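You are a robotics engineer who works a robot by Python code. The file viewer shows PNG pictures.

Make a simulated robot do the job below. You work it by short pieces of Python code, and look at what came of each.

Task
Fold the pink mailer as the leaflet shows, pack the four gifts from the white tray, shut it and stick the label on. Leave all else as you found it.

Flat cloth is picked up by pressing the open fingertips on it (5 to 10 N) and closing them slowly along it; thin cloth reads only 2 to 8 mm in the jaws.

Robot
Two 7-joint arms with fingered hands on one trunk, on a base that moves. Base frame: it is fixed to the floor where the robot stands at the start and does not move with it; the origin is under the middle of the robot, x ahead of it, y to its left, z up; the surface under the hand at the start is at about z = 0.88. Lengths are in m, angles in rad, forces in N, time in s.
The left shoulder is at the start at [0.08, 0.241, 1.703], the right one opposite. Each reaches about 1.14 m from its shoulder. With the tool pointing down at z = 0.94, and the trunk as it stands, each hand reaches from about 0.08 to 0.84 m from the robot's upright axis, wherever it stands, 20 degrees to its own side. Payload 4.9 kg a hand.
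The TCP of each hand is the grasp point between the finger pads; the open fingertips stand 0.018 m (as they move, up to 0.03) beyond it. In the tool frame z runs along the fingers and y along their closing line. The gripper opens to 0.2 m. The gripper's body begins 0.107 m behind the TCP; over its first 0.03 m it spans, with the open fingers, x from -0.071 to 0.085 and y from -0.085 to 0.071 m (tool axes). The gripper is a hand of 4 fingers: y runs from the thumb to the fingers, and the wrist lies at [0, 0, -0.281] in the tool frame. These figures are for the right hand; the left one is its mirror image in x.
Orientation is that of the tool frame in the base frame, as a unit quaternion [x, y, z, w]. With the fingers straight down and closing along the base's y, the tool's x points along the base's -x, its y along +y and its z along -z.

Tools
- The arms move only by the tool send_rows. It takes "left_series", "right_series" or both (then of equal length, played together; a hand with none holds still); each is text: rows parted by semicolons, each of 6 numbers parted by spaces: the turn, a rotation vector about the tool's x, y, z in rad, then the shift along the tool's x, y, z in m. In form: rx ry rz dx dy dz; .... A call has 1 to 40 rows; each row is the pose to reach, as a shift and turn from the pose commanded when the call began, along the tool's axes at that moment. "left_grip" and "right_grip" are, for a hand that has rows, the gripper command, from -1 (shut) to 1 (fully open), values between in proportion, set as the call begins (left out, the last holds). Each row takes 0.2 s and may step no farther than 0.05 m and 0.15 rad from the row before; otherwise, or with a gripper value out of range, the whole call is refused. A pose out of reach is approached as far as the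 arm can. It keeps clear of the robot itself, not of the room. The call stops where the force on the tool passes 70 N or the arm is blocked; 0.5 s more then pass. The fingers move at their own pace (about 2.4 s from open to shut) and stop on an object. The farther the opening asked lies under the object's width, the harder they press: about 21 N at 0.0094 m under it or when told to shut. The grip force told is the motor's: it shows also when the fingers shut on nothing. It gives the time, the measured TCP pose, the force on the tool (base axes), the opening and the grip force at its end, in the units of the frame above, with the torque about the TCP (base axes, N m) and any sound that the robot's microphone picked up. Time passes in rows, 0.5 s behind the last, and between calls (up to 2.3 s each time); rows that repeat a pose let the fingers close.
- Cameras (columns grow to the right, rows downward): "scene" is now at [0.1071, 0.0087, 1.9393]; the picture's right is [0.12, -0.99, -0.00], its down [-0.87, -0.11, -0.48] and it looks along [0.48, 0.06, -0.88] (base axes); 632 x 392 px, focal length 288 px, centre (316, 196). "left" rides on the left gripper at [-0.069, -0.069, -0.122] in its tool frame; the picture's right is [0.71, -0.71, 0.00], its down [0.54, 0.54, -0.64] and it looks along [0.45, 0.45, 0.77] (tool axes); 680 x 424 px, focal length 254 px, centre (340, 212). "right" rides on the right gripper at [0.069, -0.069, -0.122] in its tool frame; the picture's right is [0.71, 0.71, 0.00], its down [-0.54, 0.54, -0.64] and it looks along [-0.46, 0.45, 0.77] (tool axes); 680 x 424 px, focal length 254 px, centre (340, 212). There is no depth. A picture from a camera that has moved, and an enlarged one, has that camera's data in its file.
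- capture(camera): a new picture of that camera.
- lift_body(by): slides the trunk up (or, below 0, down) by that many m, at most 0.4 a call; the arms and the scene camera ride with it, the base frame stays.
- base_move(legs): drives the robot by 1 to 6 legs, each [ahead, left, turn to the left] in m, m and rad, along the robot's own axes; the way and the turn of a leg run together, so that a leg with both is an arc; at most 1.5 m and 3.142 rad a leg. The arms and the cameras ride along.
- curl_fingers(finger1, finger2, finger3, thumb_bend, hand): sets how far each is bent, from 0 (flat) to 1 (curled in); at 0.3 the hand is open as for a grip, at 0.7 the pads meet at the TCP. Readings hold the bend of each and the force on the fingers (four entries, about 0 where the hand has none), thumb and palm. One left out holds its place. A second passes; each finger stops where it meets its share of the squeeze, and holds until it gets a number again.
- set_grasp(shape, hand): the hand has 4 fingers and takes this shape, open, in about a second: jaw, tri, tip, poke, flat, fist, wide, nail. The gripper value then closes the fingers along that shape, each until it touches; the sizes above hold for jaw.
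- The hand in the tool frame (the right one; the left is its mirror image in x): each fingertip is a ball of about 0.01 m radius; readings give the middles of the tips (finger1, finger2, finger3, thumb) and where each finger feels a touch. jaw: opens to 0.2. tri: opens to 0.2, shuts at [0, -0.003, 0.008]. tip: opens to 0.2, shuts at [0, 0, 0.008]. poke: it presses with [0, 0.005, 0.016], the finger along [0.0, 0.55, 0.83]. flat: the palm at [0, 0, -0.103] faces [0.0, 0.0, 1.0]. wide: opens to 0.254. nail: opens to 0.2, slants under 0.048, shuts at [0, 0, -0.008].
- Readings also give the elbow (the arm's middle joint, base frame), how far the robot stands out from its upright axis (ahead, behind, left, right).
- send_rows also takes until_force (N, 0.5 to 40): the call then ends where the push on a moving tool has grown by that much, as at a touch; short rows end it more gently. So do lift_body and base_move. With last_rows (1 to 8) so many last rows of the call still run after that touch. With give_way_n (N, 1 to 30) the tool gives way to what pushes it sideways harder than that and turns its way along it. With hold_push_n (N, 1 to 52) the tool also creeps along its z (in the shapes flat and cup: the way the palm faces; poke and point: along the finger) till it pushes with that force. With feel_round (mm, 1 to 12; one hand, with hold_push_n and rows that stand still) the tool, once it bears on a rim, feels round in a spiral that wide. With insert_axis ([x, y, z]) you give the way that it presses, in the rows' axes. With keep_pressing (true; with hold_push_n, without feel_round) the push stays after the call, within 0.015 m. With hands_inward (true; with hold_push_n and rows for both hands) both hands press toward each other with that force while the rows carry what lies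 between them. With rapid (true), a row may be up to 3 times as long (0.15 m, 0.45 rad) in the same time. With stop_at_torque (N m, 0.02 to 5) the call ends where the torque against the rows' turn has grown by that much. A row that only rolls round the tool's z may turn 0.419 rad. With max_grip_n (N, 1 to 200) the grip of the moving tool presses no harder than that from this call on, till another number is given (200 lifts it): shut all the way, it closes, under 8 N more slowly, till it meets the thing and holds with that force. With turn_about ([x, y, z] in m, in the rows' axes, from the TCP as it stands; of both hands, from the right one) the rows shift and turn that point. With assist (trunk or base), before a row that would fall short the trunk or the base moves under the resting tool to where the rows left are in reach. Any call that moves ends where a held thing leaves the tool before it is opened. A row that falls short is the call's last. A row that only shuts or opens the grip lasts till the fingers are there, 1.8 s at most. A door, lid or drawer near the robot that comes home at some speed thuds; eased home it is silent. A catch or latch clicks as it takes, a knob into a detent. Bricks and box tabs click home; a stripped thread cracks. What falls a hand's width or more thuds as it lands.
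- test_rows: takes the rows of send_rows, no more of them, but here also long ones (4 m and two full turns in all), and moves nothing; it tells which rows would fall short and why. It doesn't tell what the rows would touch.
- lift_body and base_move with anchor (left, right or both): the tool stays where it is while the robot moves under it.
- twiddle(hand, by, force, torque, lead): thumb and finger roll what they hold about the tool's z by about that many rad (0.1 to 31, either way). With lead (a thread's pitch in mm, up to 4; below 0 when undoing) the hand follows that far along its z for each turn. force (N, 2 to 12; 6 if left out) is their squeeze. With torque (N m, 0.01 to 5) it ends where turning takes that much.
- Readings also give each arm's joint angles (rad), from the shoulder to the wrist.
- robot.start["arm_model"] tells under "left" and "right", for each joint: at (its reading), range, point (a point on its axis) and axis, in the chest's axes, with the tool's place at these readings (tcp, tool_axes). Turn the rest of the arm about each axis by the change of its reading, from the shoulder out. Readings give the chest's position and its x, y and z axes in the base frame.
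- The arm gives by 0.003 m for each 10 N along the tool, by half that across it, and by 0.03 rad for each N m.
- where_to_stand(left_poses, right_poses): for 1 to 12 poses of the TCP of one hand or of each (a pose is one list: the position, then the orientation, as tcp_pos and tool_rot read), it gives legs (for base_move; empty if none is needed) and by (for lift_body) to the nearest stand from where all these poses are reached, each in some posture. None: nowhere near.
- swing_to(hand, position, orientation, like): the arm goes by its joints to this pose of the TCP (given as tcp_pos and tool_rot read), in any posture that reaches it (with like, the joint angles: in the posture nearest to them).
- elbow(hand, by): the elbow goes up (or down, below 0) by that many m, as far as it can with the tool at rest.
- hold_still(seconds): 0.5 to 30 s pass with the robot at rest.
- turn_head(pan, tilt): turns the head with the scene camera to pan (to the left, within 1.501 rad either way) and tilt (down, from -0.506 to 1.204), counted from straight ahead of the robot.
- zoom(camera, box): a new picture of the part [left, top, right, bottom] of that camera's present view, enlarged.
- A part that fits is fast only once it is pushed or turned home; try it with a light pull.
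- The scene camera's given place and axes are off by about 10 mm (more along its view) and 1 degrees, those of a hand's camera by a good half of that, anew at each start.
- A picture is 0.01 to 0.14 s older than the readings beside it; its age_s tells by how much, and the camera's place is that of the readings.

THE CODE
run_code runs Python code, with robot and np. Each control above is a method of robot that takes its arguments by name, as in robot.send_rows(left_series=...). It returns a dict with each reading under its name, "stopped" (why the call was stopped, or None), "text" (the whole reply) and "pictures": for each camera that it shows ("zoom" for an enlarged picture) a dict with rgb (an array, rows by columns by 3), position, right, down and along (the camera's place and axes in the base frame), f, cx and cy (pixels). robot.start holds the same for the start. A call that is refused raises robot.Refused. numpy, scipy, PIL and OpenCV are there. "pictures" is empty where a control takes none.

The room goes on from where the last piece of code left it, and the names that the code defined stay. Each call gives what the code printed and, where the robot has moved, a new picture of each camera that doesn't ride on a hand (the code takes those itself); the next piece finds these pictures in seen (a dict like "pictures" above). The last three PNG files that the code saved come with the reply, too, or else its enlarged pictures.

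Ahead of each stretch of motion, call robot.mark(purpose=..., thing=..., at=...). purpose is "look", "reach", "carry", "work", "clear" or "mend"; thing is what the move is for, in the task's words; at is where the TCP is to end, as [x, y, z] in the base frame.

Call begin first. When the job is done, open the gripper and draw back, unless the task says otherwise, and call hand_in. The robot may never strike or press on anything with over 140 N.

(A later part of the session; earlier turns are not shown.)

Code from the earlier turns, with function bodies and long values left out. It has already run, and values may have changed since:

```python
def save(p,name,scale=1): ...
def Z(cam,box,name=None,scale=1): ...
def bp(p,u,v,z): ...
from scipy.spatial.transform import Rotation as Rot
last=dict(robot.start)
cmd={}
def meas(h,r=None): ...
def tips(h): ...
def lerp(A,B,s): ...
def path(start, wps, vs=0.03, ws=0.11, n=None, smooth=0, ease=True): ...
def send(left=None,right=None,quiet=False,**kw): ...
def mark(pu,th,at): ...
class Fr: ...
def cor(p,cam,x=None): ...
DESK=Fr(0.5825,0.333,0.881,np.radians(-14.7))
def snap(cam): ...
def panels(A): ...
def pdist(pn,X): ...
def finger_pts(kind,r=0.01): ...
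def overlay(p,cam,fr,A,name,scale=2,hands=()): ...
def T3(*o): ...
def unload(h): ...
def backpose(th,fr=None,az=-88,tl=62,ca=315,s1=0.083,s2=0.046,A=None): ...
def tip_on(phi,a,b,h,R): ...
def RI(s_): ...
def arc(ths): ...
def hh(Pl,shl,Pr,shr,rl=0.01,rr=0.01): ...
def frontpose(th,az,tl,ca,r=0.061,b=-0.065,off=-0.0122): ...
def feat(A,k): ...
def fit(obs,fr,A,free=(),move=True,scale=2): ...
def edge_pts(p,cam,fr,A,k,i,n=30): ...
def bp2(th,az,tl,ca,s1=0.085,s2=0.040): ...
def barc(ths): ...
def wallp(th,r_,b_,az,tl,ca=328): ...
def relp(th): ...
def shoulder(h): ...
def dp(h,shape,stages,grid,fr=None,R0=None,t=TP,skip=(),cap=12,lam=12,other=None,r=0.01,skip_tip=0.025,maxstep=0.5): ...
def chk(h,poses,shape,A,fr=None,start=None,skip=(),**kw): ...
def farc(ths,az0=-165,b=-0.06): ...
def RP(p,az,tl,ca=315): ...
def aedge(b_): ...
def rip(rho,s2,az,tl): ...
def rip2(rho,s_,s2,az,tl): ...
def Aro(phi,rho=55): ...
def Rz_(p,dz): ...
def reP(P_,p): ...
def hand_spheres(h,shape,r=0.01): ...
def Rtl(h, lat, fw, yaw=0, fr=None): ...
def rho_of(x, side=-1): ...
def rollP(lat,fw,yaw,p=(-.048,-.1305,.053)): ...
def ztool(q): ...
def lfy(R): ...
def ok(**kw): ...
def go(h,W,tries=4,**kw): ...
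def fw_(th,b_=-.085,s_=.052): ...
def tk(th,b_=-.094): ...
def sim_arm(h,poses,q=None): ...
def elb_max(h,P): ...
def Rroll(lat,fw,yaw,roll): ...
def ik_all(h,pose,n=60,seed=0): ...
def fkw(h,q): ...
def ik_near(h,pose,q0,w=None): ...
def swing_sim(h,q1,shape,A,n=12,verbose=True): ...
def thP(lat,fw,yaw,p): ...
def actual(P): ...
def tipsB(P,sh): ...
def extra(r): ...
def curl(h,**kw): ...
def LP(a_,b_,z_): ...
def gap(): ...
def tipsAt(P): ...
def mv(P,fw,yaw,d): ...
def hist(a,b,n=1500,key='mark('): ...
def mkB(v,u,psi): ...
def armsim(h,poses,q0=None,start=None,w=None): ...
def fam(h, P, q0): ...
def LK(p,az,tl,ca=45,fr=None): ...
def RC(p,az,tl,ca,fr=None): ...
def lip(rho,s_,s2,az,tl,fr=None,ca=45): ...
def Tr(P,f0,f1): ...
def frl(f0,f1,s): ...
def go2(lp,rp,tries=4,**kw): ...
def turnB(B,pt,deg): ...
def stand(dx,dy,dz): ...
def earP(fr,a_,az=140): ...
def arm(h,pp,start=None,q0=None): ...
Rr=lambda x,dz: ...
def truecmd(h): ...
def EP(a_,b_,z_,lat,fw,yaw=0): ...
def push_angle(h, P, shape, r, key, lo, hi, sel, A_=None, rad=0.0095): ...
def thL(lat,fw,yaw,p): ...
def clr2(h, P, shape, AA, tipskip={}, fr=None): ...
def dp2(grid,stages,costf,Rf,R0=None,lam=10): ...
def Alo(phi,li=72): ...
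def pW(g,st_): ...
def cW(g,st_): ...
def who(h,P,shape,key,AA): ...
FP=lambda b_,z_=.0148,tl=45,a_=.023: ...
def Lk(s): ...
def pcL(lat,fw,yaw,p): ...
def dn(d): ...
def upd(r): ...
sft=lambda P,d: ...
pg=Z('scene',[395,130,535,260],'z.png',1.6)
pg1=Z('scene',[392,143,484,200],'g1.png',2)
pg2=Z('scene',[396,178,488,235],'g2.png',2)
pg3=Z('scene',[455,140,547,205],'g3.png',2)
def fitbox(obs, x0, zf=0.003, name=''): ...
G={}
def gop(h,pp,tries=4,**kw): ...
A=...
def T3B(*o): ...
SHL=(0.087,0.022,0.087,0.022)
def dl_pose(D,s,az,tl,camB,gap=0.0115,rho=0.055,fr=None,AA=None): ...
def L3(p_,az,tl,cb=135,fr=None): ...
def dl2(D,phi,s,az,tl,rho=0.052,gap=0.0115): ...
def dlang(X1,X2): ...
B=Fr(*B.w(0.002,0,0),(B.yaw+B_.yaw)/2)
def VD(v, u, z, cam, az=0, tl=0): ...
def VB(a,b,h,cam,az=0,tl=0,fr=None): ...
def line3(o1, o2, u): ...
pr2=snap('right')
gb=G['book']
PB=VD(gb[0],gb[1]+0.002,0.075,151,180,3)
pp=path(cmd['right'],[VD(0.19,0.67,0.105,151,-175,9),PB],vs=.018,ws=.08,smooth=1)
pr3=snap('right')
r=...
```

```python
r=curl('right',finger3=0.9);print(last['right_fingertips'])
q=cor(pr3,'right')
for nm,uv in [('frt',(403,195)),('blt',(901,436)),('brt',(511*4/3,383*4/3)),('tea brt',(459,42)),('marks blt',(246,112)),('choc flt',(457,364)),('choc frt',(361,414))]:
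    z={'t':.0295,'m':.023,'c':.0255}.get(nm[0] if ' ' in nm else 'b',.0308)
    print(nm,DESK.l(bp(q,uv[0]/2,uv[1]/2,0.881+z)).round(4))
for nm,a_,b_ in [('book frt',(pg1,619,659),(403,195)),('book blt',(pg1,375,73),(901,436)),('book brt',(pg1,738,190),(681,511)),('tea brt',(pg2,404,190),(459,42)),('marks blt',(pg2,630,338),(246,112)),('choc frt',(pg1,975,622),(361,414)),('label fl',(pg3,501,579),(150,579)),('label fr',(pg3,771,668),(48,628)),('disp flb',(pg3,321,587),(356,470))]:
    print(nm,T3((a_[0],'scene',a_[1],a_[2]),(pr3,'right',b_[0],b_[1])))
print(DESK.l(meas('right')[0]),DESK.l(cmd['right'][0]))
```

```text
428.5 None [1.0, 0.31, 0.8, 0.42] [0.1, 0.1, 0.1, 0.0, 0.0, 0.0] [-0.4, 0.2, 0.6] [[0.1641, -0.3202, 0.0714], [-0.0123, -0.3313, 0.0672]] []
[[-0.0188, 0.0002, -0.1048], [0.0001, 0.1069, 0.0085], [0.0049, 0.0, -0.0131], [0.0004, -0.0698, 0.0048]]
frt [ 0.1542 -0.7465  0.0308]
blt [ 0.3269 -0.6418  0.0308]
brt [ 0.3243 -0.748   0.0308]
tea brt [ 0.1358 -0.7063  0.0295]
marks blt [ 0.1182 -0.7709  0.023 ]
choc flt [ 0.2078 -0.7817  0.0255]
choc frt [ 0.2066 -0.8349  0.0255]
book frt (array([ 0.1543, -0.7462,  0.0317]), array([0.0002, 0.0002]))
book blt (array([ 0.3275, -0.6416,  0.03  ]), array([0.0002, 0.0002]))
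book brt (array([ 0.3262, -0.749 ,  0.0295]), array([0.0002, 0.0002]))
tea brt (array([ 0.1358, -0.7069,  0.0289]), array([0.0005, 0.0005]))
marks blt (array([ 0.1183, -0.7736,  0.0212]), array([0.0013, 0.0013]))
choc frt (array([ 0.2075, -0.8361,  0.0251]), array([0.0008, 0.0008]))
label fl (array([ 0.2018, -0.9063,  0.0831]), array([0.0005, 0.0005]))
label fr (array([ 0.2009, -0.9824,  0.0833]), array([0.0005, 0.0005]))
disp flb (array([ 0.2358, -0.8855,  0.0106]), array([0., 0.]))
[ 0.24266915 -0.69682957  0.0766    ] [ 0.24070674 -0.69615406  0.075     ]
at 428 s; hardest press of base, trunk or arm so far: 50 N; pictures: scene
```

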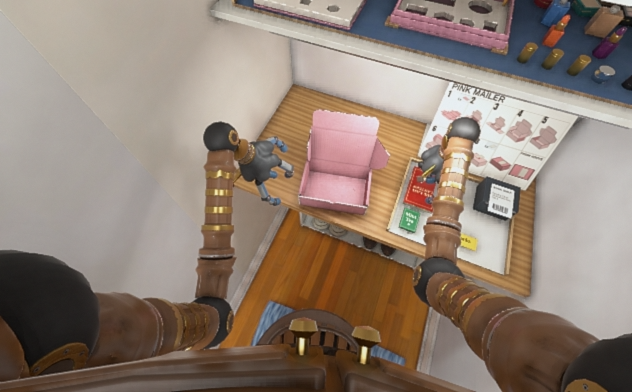

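```python
PG=VD(0.2405,0.6965,0.0318,151)
mark('reach','red book',PG[0])
P1=VD(0.2405,0.6965,0.056,151)
r=send(right=[lerp(cmd['right'],P1,s) for s in(.15,.35,.55,.75,.9,1)],quiet=True);print(last['right_fingertips'],last['right_bend'])
if last['right_fingertips'][3][1]<-0.103:
    r=send(right=[lerp(P1,PG,s) for s in(.2,.45,.7,.9,1)],until_force=4);print(DESK.l(tips('right')).round(4))
pr3=snap('right');save(pr3,'r.png',2)
```

```text
[[-0.0188, 0.0002, -0.1048], [0.0001, 0.1069, 0.0085], [0.022, 0.0003, -0.0333], [0.0004, -0.097, 0.0094]] [1.0, 0.31, 0.9, 0.34]
at 430 s; hardest press of base, trunk or arm so far: 50 N; pictures: scene, r.png
```

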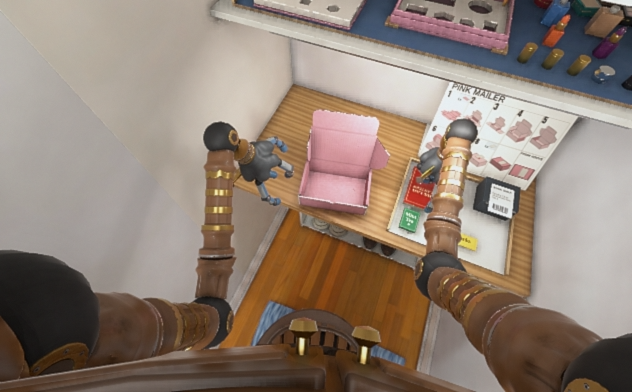

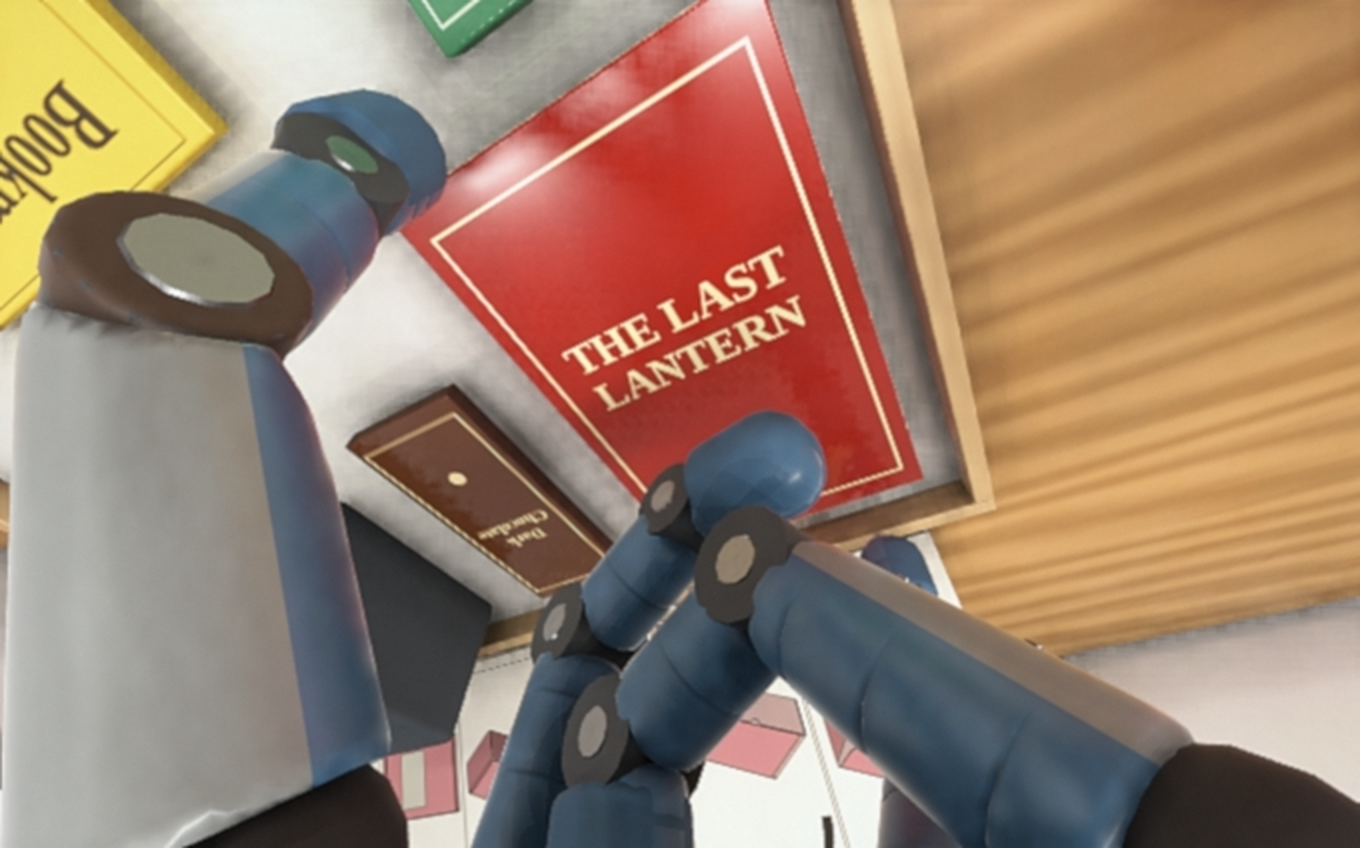

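```python
r=send(right=[lerp(P1,PG,s) for s in(.04,.1,.18,.3,.5,.72,.9,1)],until_force=4);print(DESK.l(tips('right')).round(4),last['right_fingertips'])
if r['stopped'] is None:
    r=curl('right',finger2=0.46,thumb_bend=0.46);print(last['right_fingertips'],last['right_grip_force'])
pr3=snap('right');save(pr3,'r.png',2)
```

```text
t 432.5 stopped: None
  | right joints allow a turn about the tool's z of: [3.84, -2.967]
  | hardest press of base, trunk or arm so far: 50 N
  | stops so far: 3
  right tcp [0.6383, -0.4027, 0.915] F [-0.7, -0.2, -0.1] M [-0.01, -0.01, 0.01] w 0.1422 ff [0.0, 0.0, 0.0, 0.0, 0.1, 0.0] q [0.024, 0.367, 0.188, 1.304, -0.072, -1.66, -0.229] elb [0.2295, -0.3219, 1.2011] dcmd [-0.1 -1.   2.2]
[[ 0.2461 -0.715   0.1389]
 [ 0.3433 -0.6677  0.0253]
 [ 0.2348 -0.6761  0.0672]
 [ 0.1376 -0.727   0.0255]] [[-0.0188, 0.0002, -0.1048], [0.0001, 0.1069, 0.0085], [0.022, 0.0003, -0.0333], [0.0003, -0.1072, 0.0087]]
433.7 None [1.0, 0.34, 0.9, 0.33] [0.0, 8.3, 0.1, 0.0, 10.0, 0.0] [-2.5, -0.1, 1.0] [[0.1554, -0.3215, 0.0219], [-0.0392, -0.3346, 0.0207]] []
[[-0.0188, 0.0002, -0.1048], [-0.0007, 0.1002, 0.0104], [0.022, 0.0003, -0.0333], [-0.0012, -0.0949, 0.0122]] 9.2
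at 434 s; hardest press of base, trunk or arm so far: 50 N; pictures: scene, r.png
```

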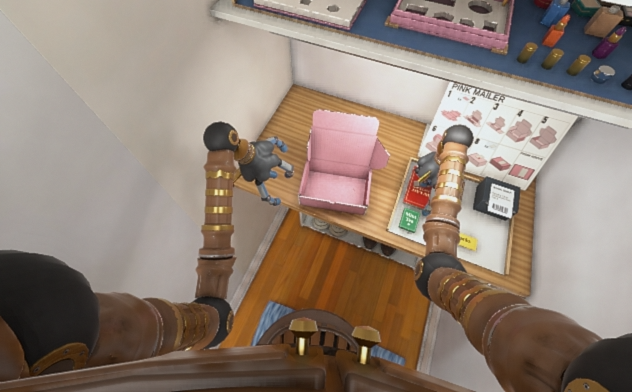

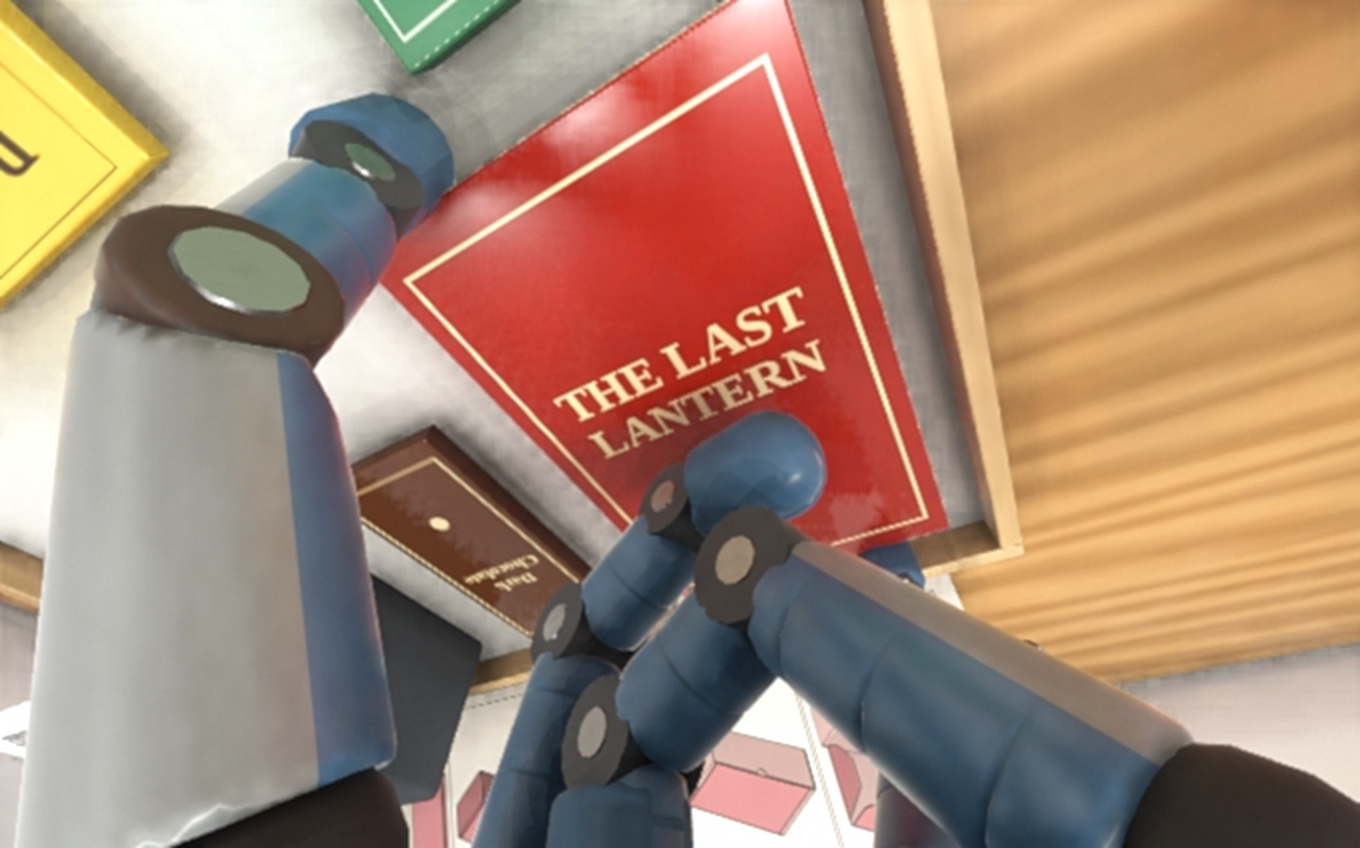

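```python
_fp=finger_pts
def finger_pts(kind,r=0.01):
    if kind!='tuck':return _fp(kind,r)
    J=[(.055,-.135),(.037,-.054),(.008,-.028),(-.022,-.033)];out=[]
    for (p,q),rad in zip(zip(J[:-1],J[1:]),(.0135,.012,.012)):
        for t in np.linspace(0,1,9 if rad>.013 else 5):out.append((p[0]+(q[0]-p[0])*t,p[1]+(q[1]-p[1])*t,rad))
    return np.array(out)
def held(g,zb,P=None):
    # pose of a gift in the tool frame, and points on its edges
    P=P or meas('right');f=Fr(*DESK.w(g[0],-g[1],zb),DESK.yaw+np.radians(g[2]))
    o=P[1].T@(f.o-P[0]);R=P[1].T@f.R
    c=np.array([[1,1],[1,-1],[-1,-1],[-1,1],[1,1]])*g[3:5]/2
    e=np.vstack([np.linspace(c[i],c[i+1],10) for i in range(4)]);e=np.vstack([np.c_[e,np.zeros(40)],np.c_[e,np.full(40,g[5])]])
    return o,R,o+e@R.T
def clrh(P,H,AA,shape):
    o=clr2('right',P,shape,AA);Y=B.l(P[0]+H[2]@P[1].T)
    for k,pn in panels(AA).items():
        d=round(pdist(pn,Y).min()*1000)
        if d<20:o['gift-'+k]=d
    return {k:v for k,v in o.items() if v<18 and k[-2:] not in('BL','BR','FL','FR','LO','RO')}
def place(H,a,b,h,yaw,fr=None):
    # tool pose that puts the gift's bottom middle at (a,b,h), turned by yaw in the box frame
    fr=fr or B;R=fr.R@Rot.from_euler('z',yaw,degrees=True).as_matrix()@H[1].T
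    return fr.w(a,b,h)-R@H[0],R
HB_=held(G['book'],0.0165);SH=('tuck',0.100,'tuck',0.095)
c=cmd['right']
def tilt(P,deg,az,fr=None):
    fr=fr or B;a=np.radians(az)+fr.yaw;return P[0],Rot.from_rotvec(np.array([-np.sin(a),np.cos(a),0])*np.radians(deg)).as_matrix()@P[1]
W=[(c[0]+[0,0,.035],c[1]),tilt(place(HB_,0.05,-0.30,0.095,12),4,180),tilt(place(HB_,-0.035,-0.225,0.115,45),8,180),tilt(place(HB_,-0.06,-0.13,0.118,74),9,180),tilt(place(HB_,-0.04,-0.045,0.115,87),8,180),tilt(place(HB_,-0.006,0,0.10,90),4,180)]
pp=path(c,W,vs=.026,ws=.11,smooth=2)
for P in pp:print(B.l(P[0]).round(3),clrh(P,HB_,A,SH))
PE=place(HB_,0,0,0.004,90);print(clrh(PE,HB_,A,SH),B.l(PE[0]+np.array(last['right_fingertips'])@PE[1].T).round(3))
arm('right',pp+[PE]);print(len(pp),ok(right=pp))
```

```text
[ 0.055 -0.326  0.046] {'tray': -3}
[ 0.055 -0.324  0.062] {'tray': 13}
[ 0.054 -0.32   0.076] {}
[ 0.053 -0.315  0.088] {}
[ 0.051 -0.309  0.099] {}
[ 0.047 -0.302  0.108] {}
[ 0.037 -0.291  0.115] {}
[ 0.024 -0.278  0.119] {}
[ 0.009 -0.264  0.123] {}
[-0.006 -0.251  0.126] {'DR': 3, 'gift-DR': 15}
[-0.02  -0.236  0.13 ] {'DR': -2}
[-0.031 -0.22   0.132] {'gift-DR': 13}
[-0.038 -0.201  0.133] {'gift-DR': 1}
[-0.044 -0.181  0.134] {'gift-DR': 10}
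[-0.049 -0.161  0.135] {}
[-0.052 -0.141  0.135] {}
[-0.052 -0.119  0.135] {}
[-0.048 -0.095  0.134] {}
[-0.042 -0.071  0.133] {}
[-0.034 -0.049  0.131] {}
[-0.023 -0.029  0.127] {}
[-0.012 -0.012  0.122] {}
[-0.003  0.     0.118] {}
{'base': 1, 'LI': 3, 'RI': 7, 'desk': 3, 'gift-base': 4} [[ 0.02   0.006  0.127]
 [-0.025  0.097  0.011]
 [-0.018 -0.006  0.055]
 [ 0.032 -0.09   0.01 ]]
right err 0.0000 j6 -1.84 -1.62 j7 -1.37 -0.29 j5 -0.06 0.07 j4min 1.27 elb x> 0.16 |y|> 0.18 u [0.66 0.73] wrist x> 0.54 wrist u [0.39 0.69]
23 every row is in reach
at 434 s; hardest press of base, trunk or arm so far: 50 N; pictures: scene
```

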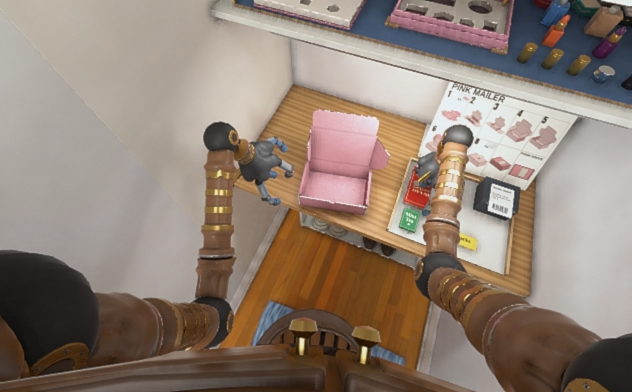

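```python
W=[(c[0]+[0,0,.035],c[1]),tilt(place(HB_,0.035,-0.315,0.09,12),4,180),tilt(place(HB_,-0.06,-0.25,0.11,45),8,180),tilt(place(HB_,-0.078,-0.135,0.116,76),9,180),tilt(place(HB_,-0.045,-0.04,0.114,88),8,180),tilt(place(HB_,-0.005,-0.002,0.10,90),3,180)]
pp=path(c,W,vs=.026,ws=.11,smooth=2)
print([clrh(P,HB_,A,SH) for P in pp],min(hh(meas('left'),SHL,P,SH) for P in pp));arm('right',pp)
PE=place(HB_,0,-0.002,0.004,90)
mark('carry','red book',PE[0])
r=send(right=pp);print(last['right_fingertips'])
pr3=snap('right');overlay(pr3,'right',B,A,'r.png');ps=Z('scene',[290,120,400,220]);overlay(ps,'scene',B,A,'o.png');pl=snap('left');overlay(pl,'left',B,A,'l.png')
```

```text
[{'tray': -3}, {'tray': 13}, {}, {}, {}, {}, {}, {}, {}, {}, {}, {}, {}, {}, {}, {}, {}, {}, {}, {}, {}, {}, {}] 52
right err 0.0000 j6 -1.84 -1.73 j7 -1.37 -0.3 j5 -0.06 0.04 j4min 1.39 elb x> 0.13 |y|> 0.18 u [0.66 0.74] wrist x> 0.52 wrist u [0.39 0.7 ]
t 439.4 stopped: None
  | right joints allow a turn about the tool's z of: [5.236, -1.745]
  | hardest press of base, trunk or arm so far: 50 N
  | stops so far: 3
  right tcp [0.5951, -0.0754, 0.9988] F [-0.8, 0.3, -1.7] M [0.0, 0.03, -0.04] w 0.1358 ff [0.0, 9.2, 0.0, 0.0, 9.2, 0.0] q [-0.232, 0.342, -0.222, 1.545, 0.051, -1.829, -1.363] elb [0.2091, -0.2568, 1.1967] dcmd [ 0.9 -0.3 -1.3]
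[[-0.0188, 0.0002, -0.1048], [-0.0004, 0.1014, 0.0099], [0.022, 0.0003, -0.0333], [-0.0008, -0.0933, 0.0115]]
at 439 s; hardest press of base, trunk or arm so far: 50 N; pictures: scene, r.png, o.png, l.png
```

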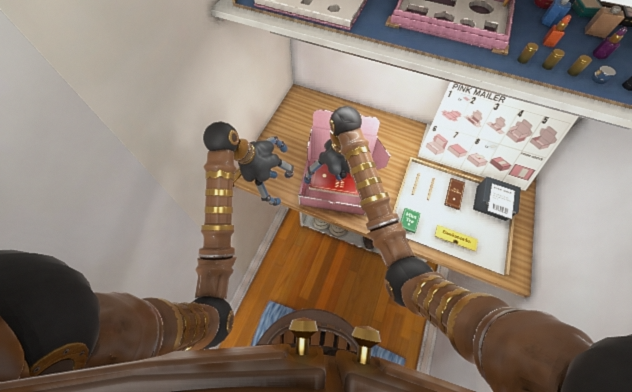

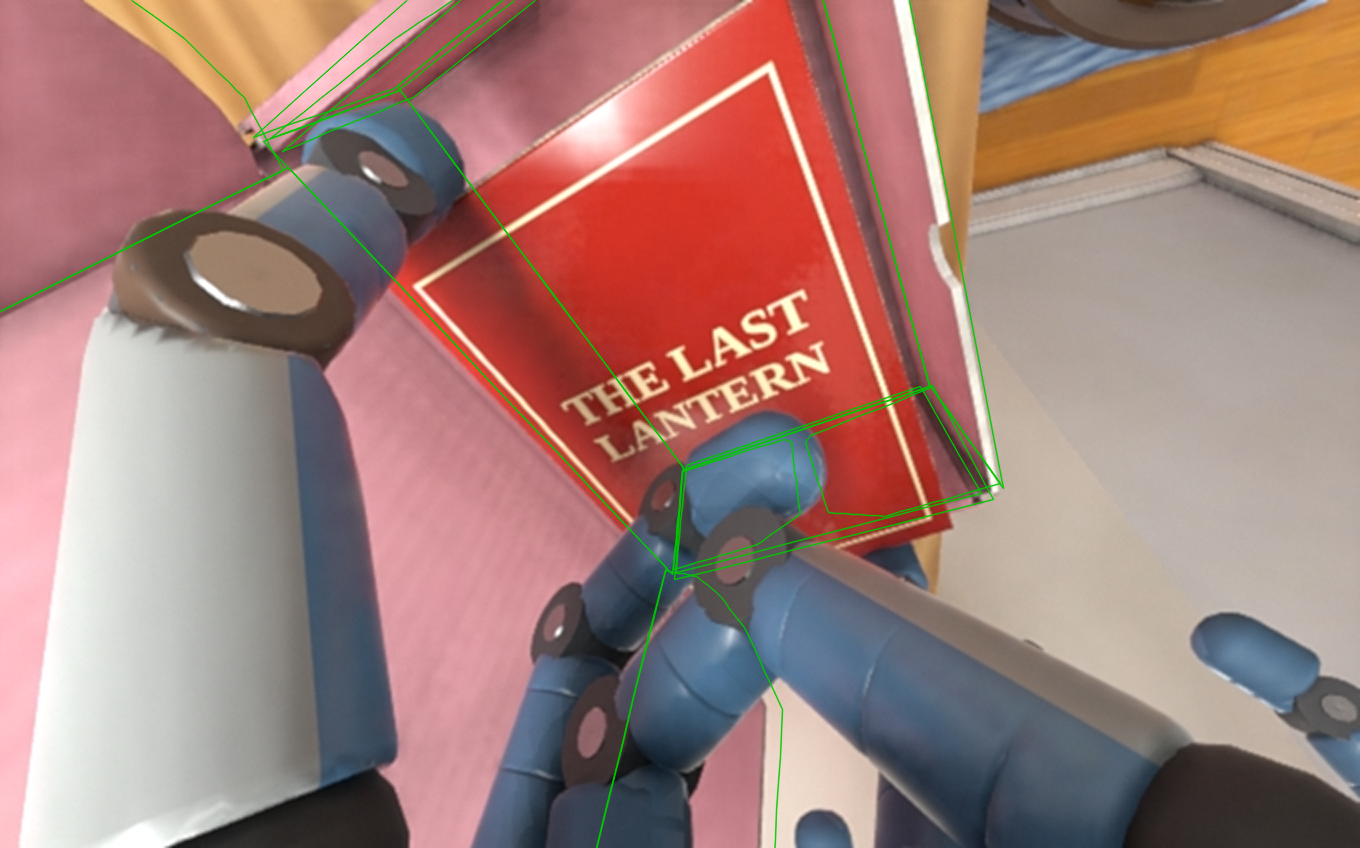

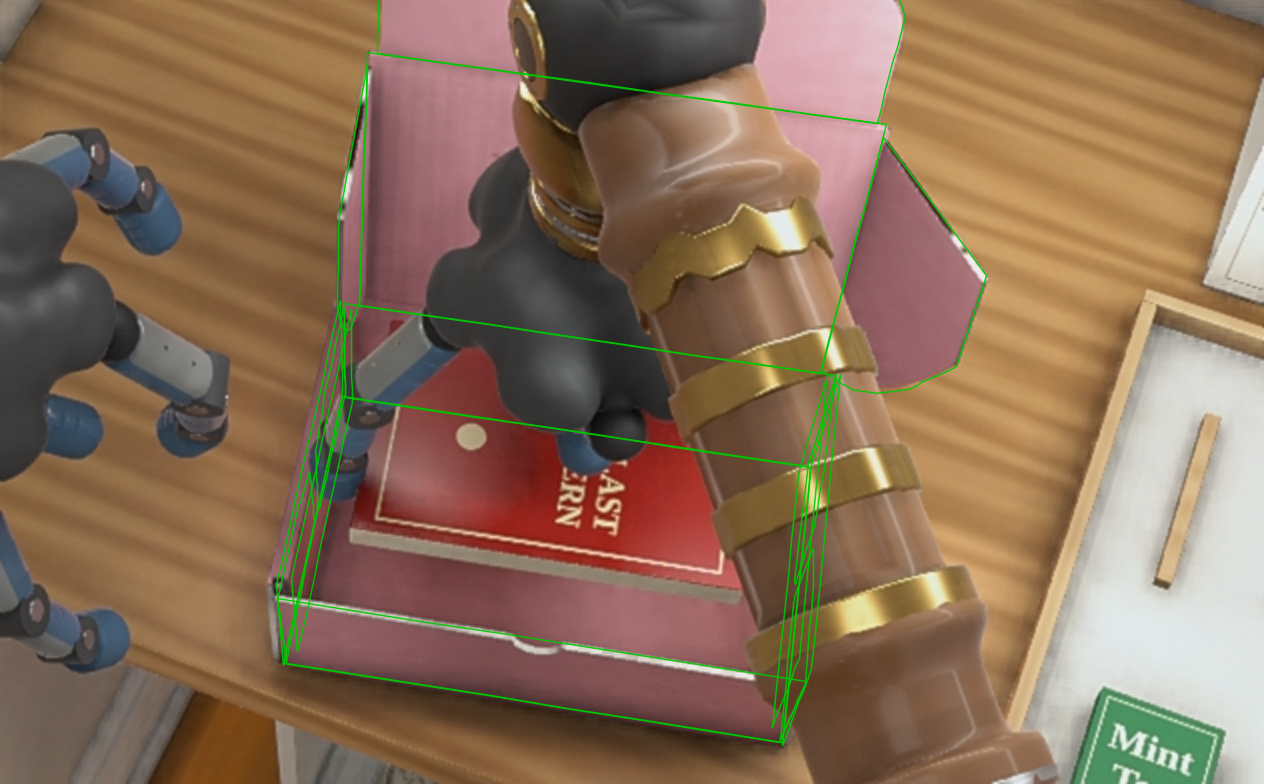

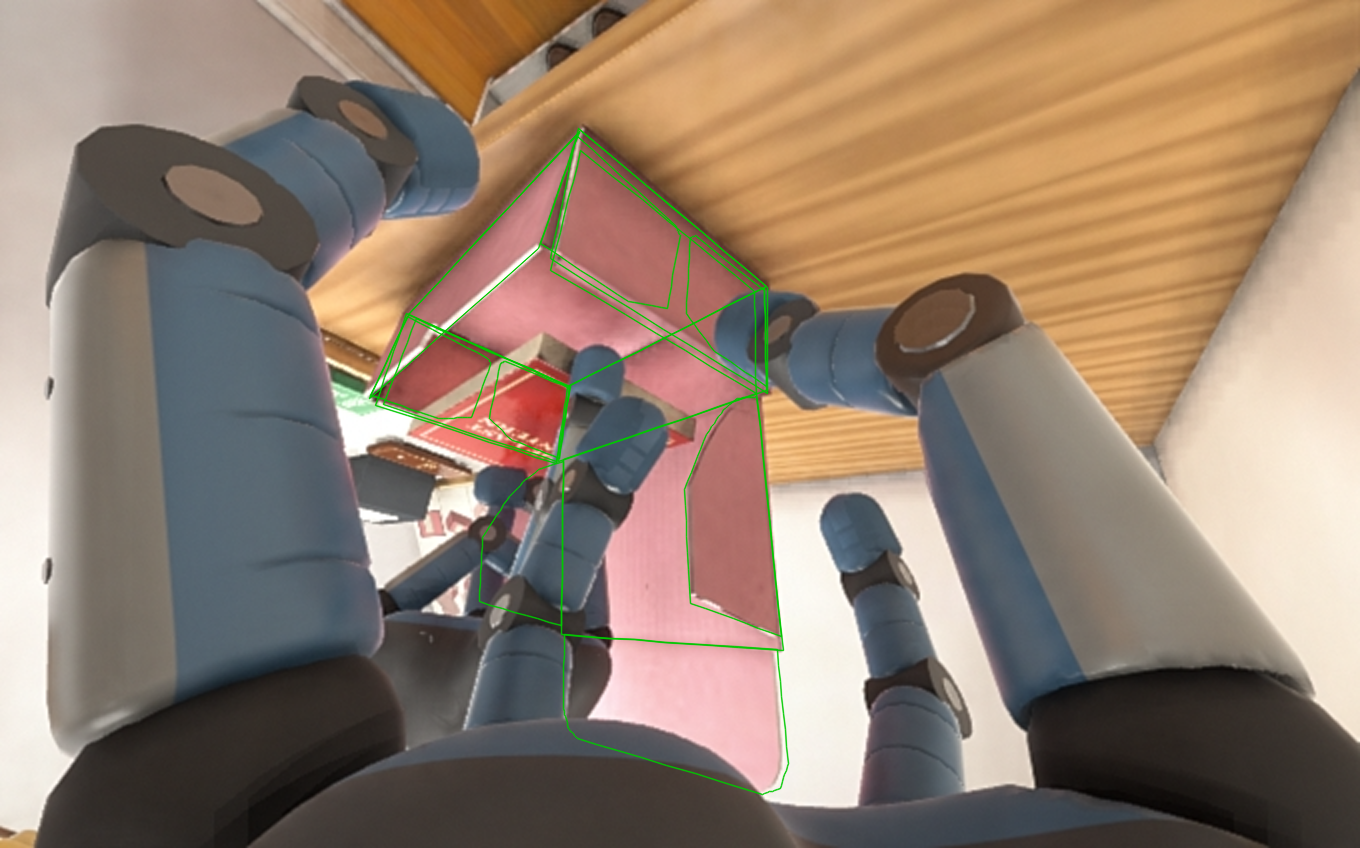

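```python
PE=place(HB_,0.001,-0.0045,0.003,90);print(B.l(PE[0]).round(4),B.l(PE[0]+np.array(last['right_fingertips'])@PE[1].T).round(4))
pp=path(cmd['right'],[place(HB_,0.001,-0.0045,0.075,90),place(HB_,0.001,-0.0045,0.016,90)],vs=.016)
r=send(right=pp)
if r['stopped'] is None and abs(r['right_force'][2]+1.7)<2.5:
    r=send(right=[lerp(pp[-1],PE,s) for s in(.3,.55,.8,1)],until_force=3);print(B.l(tips('right')).round(4))
pr3=snap('right');save(pr3,'r.png',2);ps=Z('scene',[290,130,400,220],'z.png',2)
```

```text
[ 0.0042 -0.0041  0.0206] [[ 0.0215  0.0016  0.1255]
 [-0.0245  0.0931  0.0104]
 [-0.0172 -0.0101  0.0538]
 [ 0.0318 -0.0933  0.0094]]
t 441.3 stopped: None
  | right joints allow a turn about the tool's z of: [5.061, -1.745]
  | hardest press of base, trunk or arm so far: 50 N
  | stops so far: 3
  right tcp [0.6026, -0.0752, 0.9161] F [0.8, 0.2, -1.4] M [0.01, -0.02, 0.02] w 0.1358 ff [0.0, 9.1, 0.1, 0.0, 9.3, 0.1] q [-0.232, 0.368, -0.22, 1.306, 0.075, -1.66, -1.375] elb [0.2213, -0.2525, 1.2042] dcmd [2.5 2.6 0. ]
t 442.6 stopped: None
  | right joints allow a turn about the tool's z of: [4.712, -1.745]
  | hardest press of base, trunk or arm so far: 50 N
  | stops so far: 3
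  right tcp [0.6003, -0.0781, 0.9045] F [-0.4, -0.1, 0.4] M [-0.14, -0.04, -0.03] w 0.1359 ff [0.0, 9.2, 0.0, 0.0, 10.4, 0.0] q [-0.232, 0.367, -0.222, 1.279, 0.07, -1.632, -1.374] elb [0.2213, -0.2525, 1.2042] dcmd [ 0.2 -0.3  1.4]
[[ 0.022   0.002   0.1268]
 [-0.0242  0.0928  0.0113]
 [-0.0169 -0.0101  0.0553]
 [ 0.0318 -0.0937  0.0113]]
at 443 s; hardest press of base, trunk or arm so far: 50 N; pictures: scene, r.png, z.png
```

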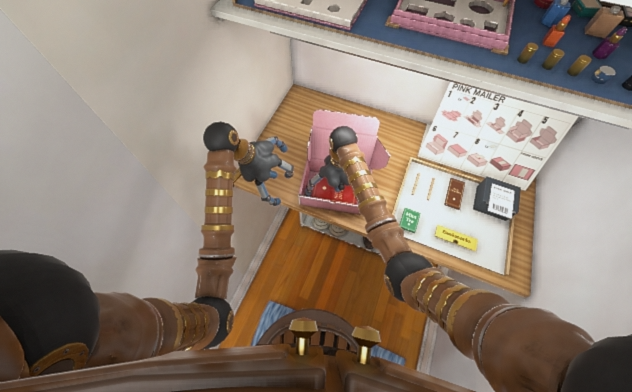

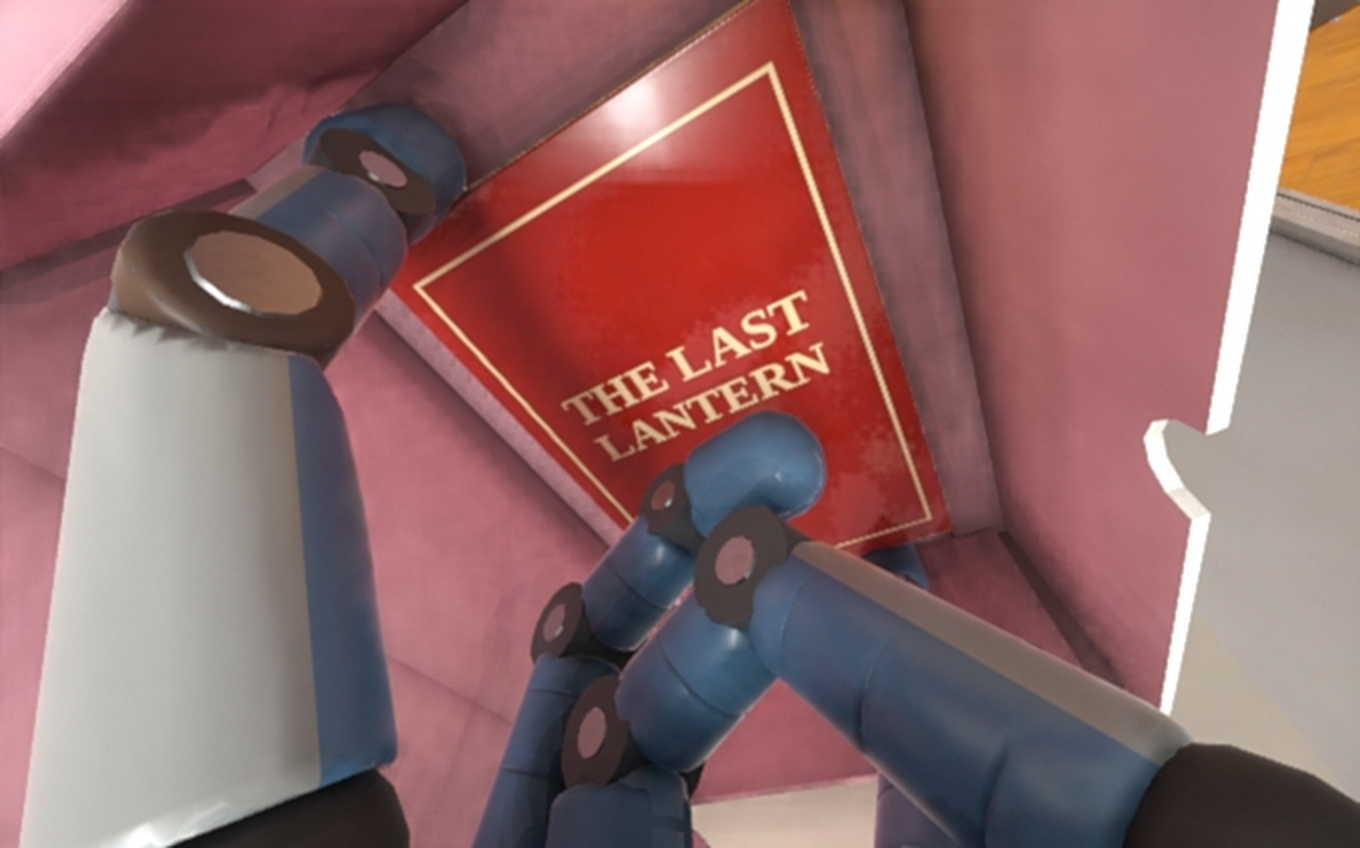

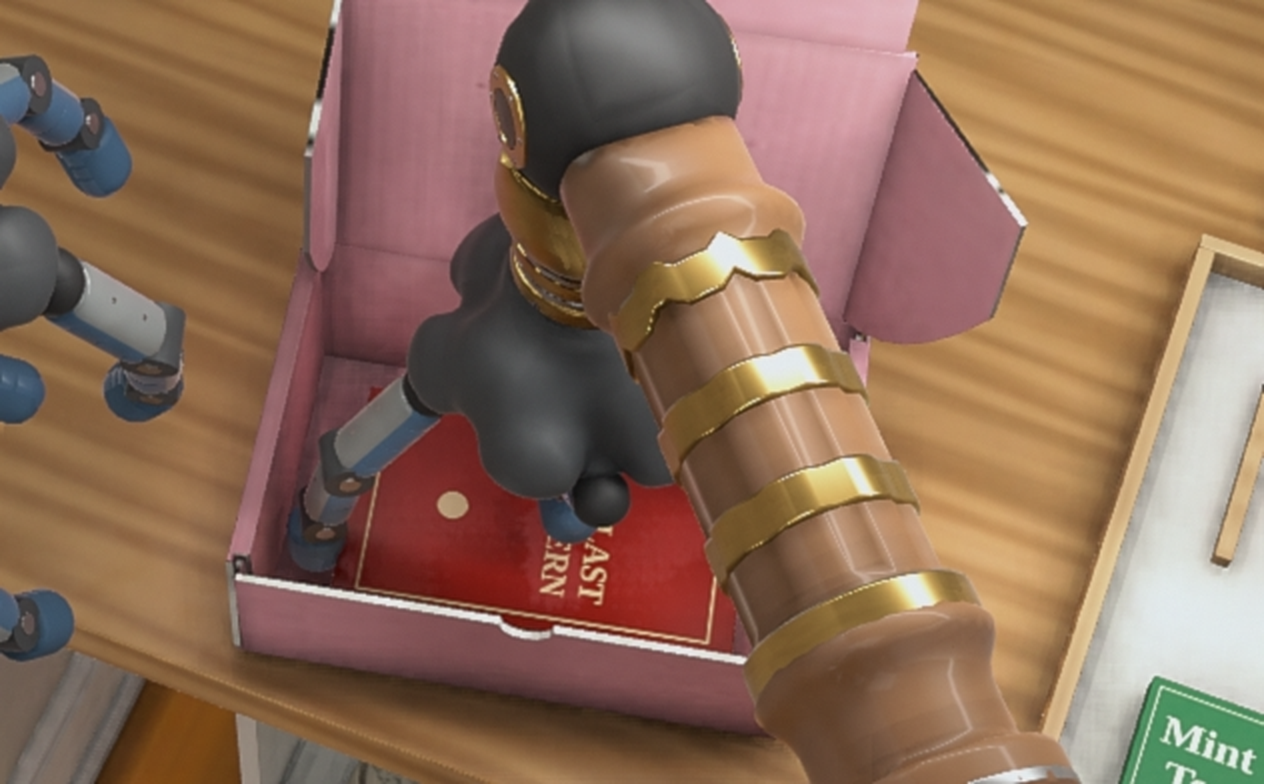

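```python
mark('clear','red book',meas('right')[0]+[0,0,.1])
r=curl('right',finger2=0.32,thumb_bend=0.34);print(last['right_fingertips'])
```

```text
443.9 None [1.0, 0.33, 0.9, 0.34] [0.1, 1.6, 0.0, 0.0, 0.0, 0.0] [-0.5, 0.5, 1.8] [[-0.0249, 0.095, 0.0079], [0.0342, -0.0976, 0.0122]] []
[[-0.019, 0.0009, -0.1027], [0.0003, 0.1022, 0.0111], [0.022, 0.0003, -0.0333], [-0.001, -0.0993, 0.008]]
at 444 s; hardest press of base, trunk or arm so far: 50 N; pictures: scene
```

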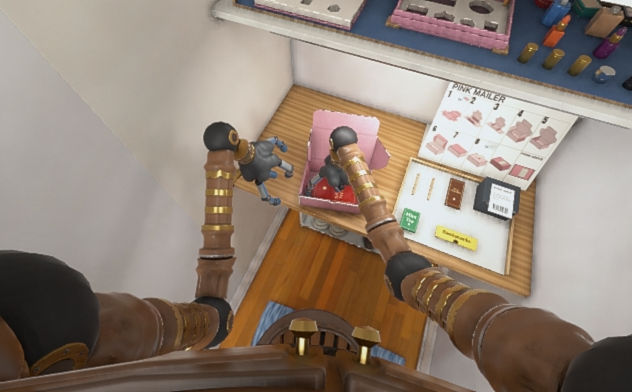

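```python
gm=G['marks'];SH=('tuck',0.104,'tuck',0.100)
c=cmd['right']
PM=VD(gm[0],gm[1],0.0305,225+gm[2]);PM1=VD(gm[0],gm[1],0.046,225+gm[2])
W=[(c[0]+[0,0,.06],c[1]),tilt((c[0]+[0,0,.105]-0.008*B.R[:,0],c[1]),5,180),VB(-0.055,-0.07,0.135,236,180,8),VB(-0.075,-0.19,0.13,228,180,8),VD(0.075,0.74,0.105,230,180,6),VD(gm[0],gm[1]-0.005,0.075,226,180,2),PM1]
pp=path(c,W,vs=.028,ws=.11,smooth=2)
print([{k:v for k,v in clr2('right',P,SH,A).items() if v<12 and k in('LI','RI','F','B','lid','DL','DR','tray','rwall')} for P in pp]);arm('right',pp);print(len(pp))
mark('reach','bookmarks box',PM[0])
r=gop('right',pp);print(last['right_fingertips'])
pr3=snap('right');save(pr3,'r.png',2);ps=Z('scene',[290,130,400,220]);overlay(ps,'scene',B,A,'o.png')
```

```text
[{'LI': 5, 'RI': -1}, {'LI': 5, 'RI': -1}, {'LI': 6, 'RI': 0}, {'RI': 11}, {}, {}, {}, {}, {}, {}, {}, {}, {}, {}, {}, {}, {}, {}, {}, {}, {}, {'tray': 10}, {'tray': -4}]
right err 0.0000 j6 -1.86 -1.71 j7 -1.75 -1.36 j5 -0.03 0.07 j4min 1.37 elb x> 0.1 |y|> 0.19 u [0.66 0.77] wrist x> 0.49 wrist u [0.39 0.84]
23
t 449.7 stopped: None
  | right joints allow a turn about the tool's z of: [4.712, -1.222]
  | hardest press of base, trunk or arm so far: 50 N
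  | stops so far: 3
  left tcp [0.5498, 0.1153, 1.0421] F [-0.4, 0.0, 0.8] M [-0.01, -0.01, -0.03] w 0.0751 ff [0.0, 0.0, 0.1, 0.0, 0.1, 0.0] q [-0.34, 0.026, 0.443, 1.981, 0.396, -1.74, -1.585] elb [0.0811, 0.1724, 1.1561] dcmd [ 0.9 -1.5  1.5]
  right tcp [0.4637, -0.508, 0.9305] F [0.3, -0.4, 0.5] M [0.02, -0.02, -0.02] w 0.1363 ff [0.1, 0.0, 0.0, 0.0, 0.0, 0.1] q [0.257, 0.047, 0.187, 1.754, -0.016, -1.798, -1.751] elb [0.0927, -0.3311, 1.1591] dcmd [ 3.1 -0.7  3.5]
[[-0.019, 0.0009, -0.1027], [-0.0003, 0.1047, 0.0083], [0.022, 0.0003, -0.0333], [-0.001, -0.0993, 0.008]]
at 450 s; hardest press of base, trunk or arm so far: 50 N; pictures: scene, r.png, o.png
```

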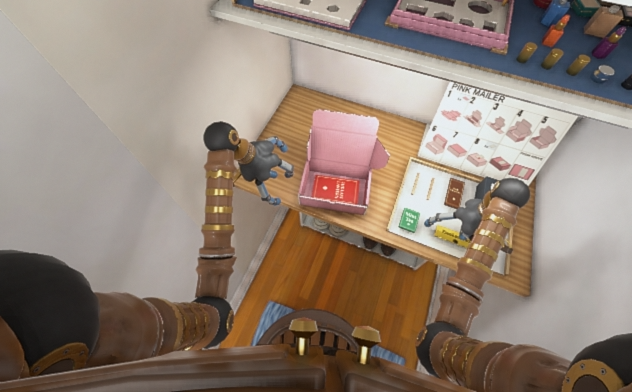

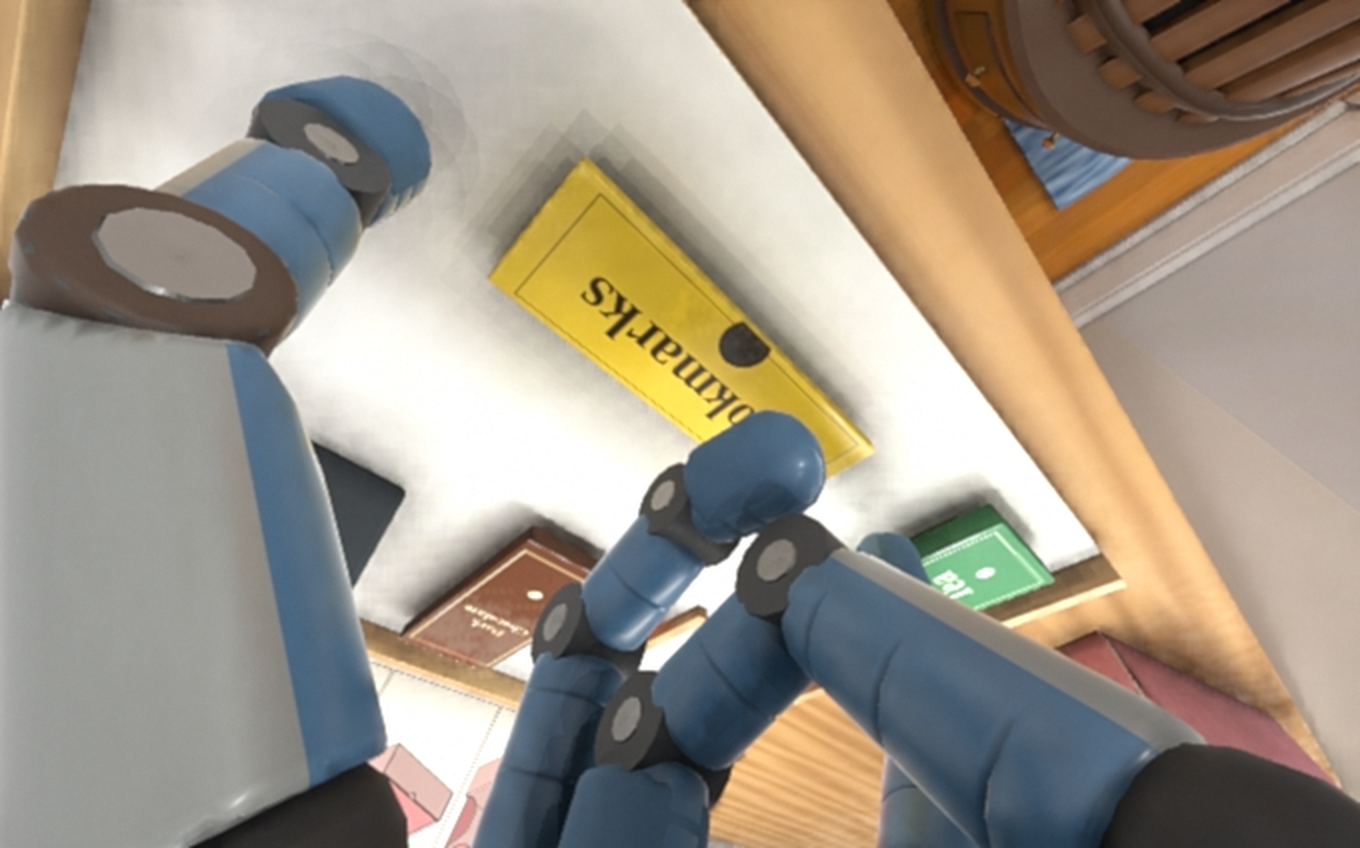

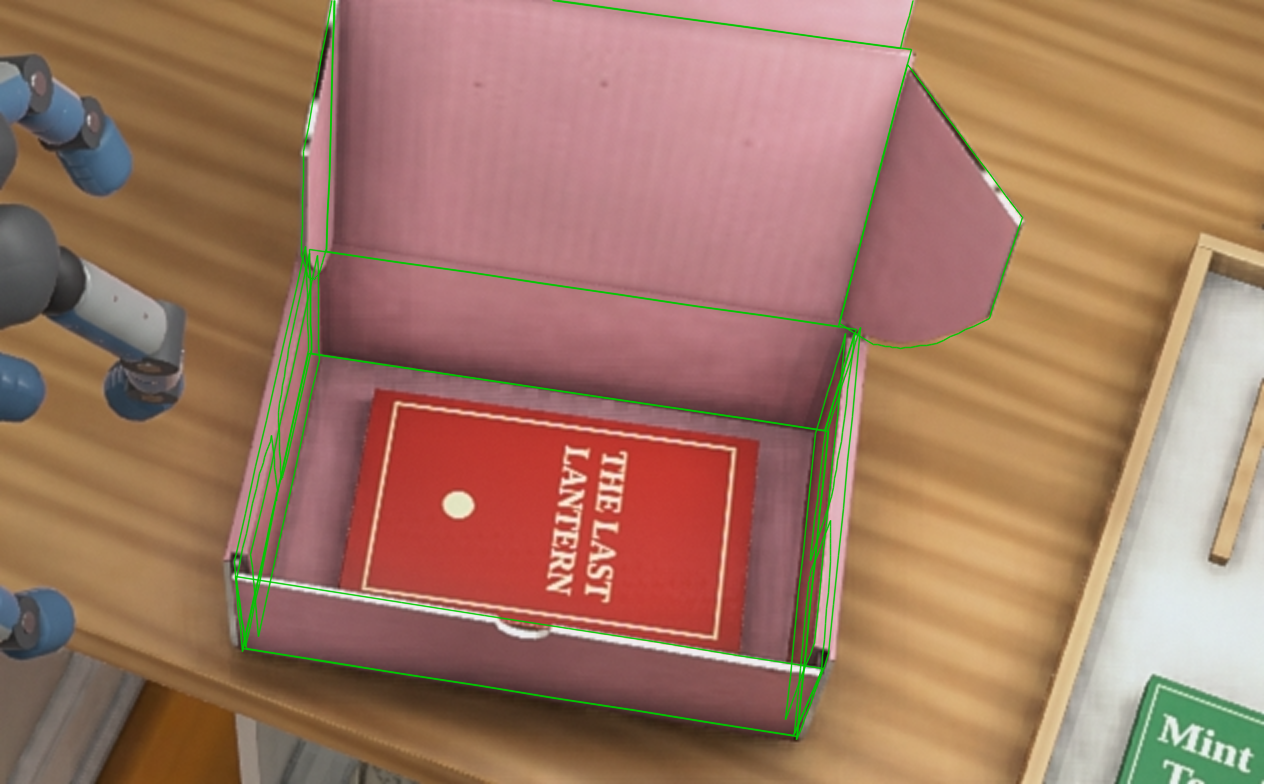

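```python
for nm,a_,b_ in [('frt',(pg2,1138,666),(586,158)),('brt',(pg2,1161,523),(489,276)),('flt',(pg2,597,477),(874,451)),('disp flb',(pg3,321,587),(405,491)),('tea frt',(pg2,337,430),(1003,521)),('tea frb',(pg2,325,448),(990,503)),('tea flt',(pg2,125,353),(1055,581))]:
    print(nm,T3((a_[0],'scene',a_[1],a_[2]),(pr3,'right',b_[0],b_[1])))
for nm,a_,b_ in [('frt',(pr2,170,467),(586,158)),('brt',(pr2,257,499),(489,276)),('flt',(pr2,341,358),(874,451))]:
    print(nm,T3((a_[0],'right',a_[1],a_[2]),(pr3,'right',b_[0],b_[1])))
print(DESK.l(tips('right')).round(4))
```

```text
frt (array([ 0.0721, -0.9129,  0.024 ]), array([0.0005, 0.0005]))
brt (array([ 0.1175, -0.9141,  0.0217]), array([0.0003, 0.0003]))
flt (array([ 0.075 , -0.7742,  0.0218]), array([0.0007, 0.0007]))
disp flb (array([ 0.2386, -0.8871,  0.0082]), array([0.0009, 0.0009]))
tea frt (array([ 0.0583, -0.7067,  0.0269]), array([0.0002, 0.0002]))
tea frb (array([ 0.0585, -0.7069,  0.0165]), array([0.0003, 0.0003]))
tea flt (array([ 0.0592, -0.6492,  0.0277]), array([0.0003, 0.0003]))
frt (array([ 0.0712, -0.9132,  0.0219]), array([0.001, 0.001]))
brt (array([ 0.1158, -0.9142,  0.0213]), array([0.0014, 0.0014]))
flt (array([ 0.0739, -0.7753,  0.0229]), array([0.0014, 0.0014]))
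[[ 0.1176 -0.8422  0.1522]
 [ 0.0997 -0.739   0.0405]
 [ 0.0765 -0.8429  0.0828]
 [ 0.0987 -0.943   0.0421]]
at 450 s; hardest press of base, trunk or arm so far: 50 N; pictures: none, as the robot has not moved
```

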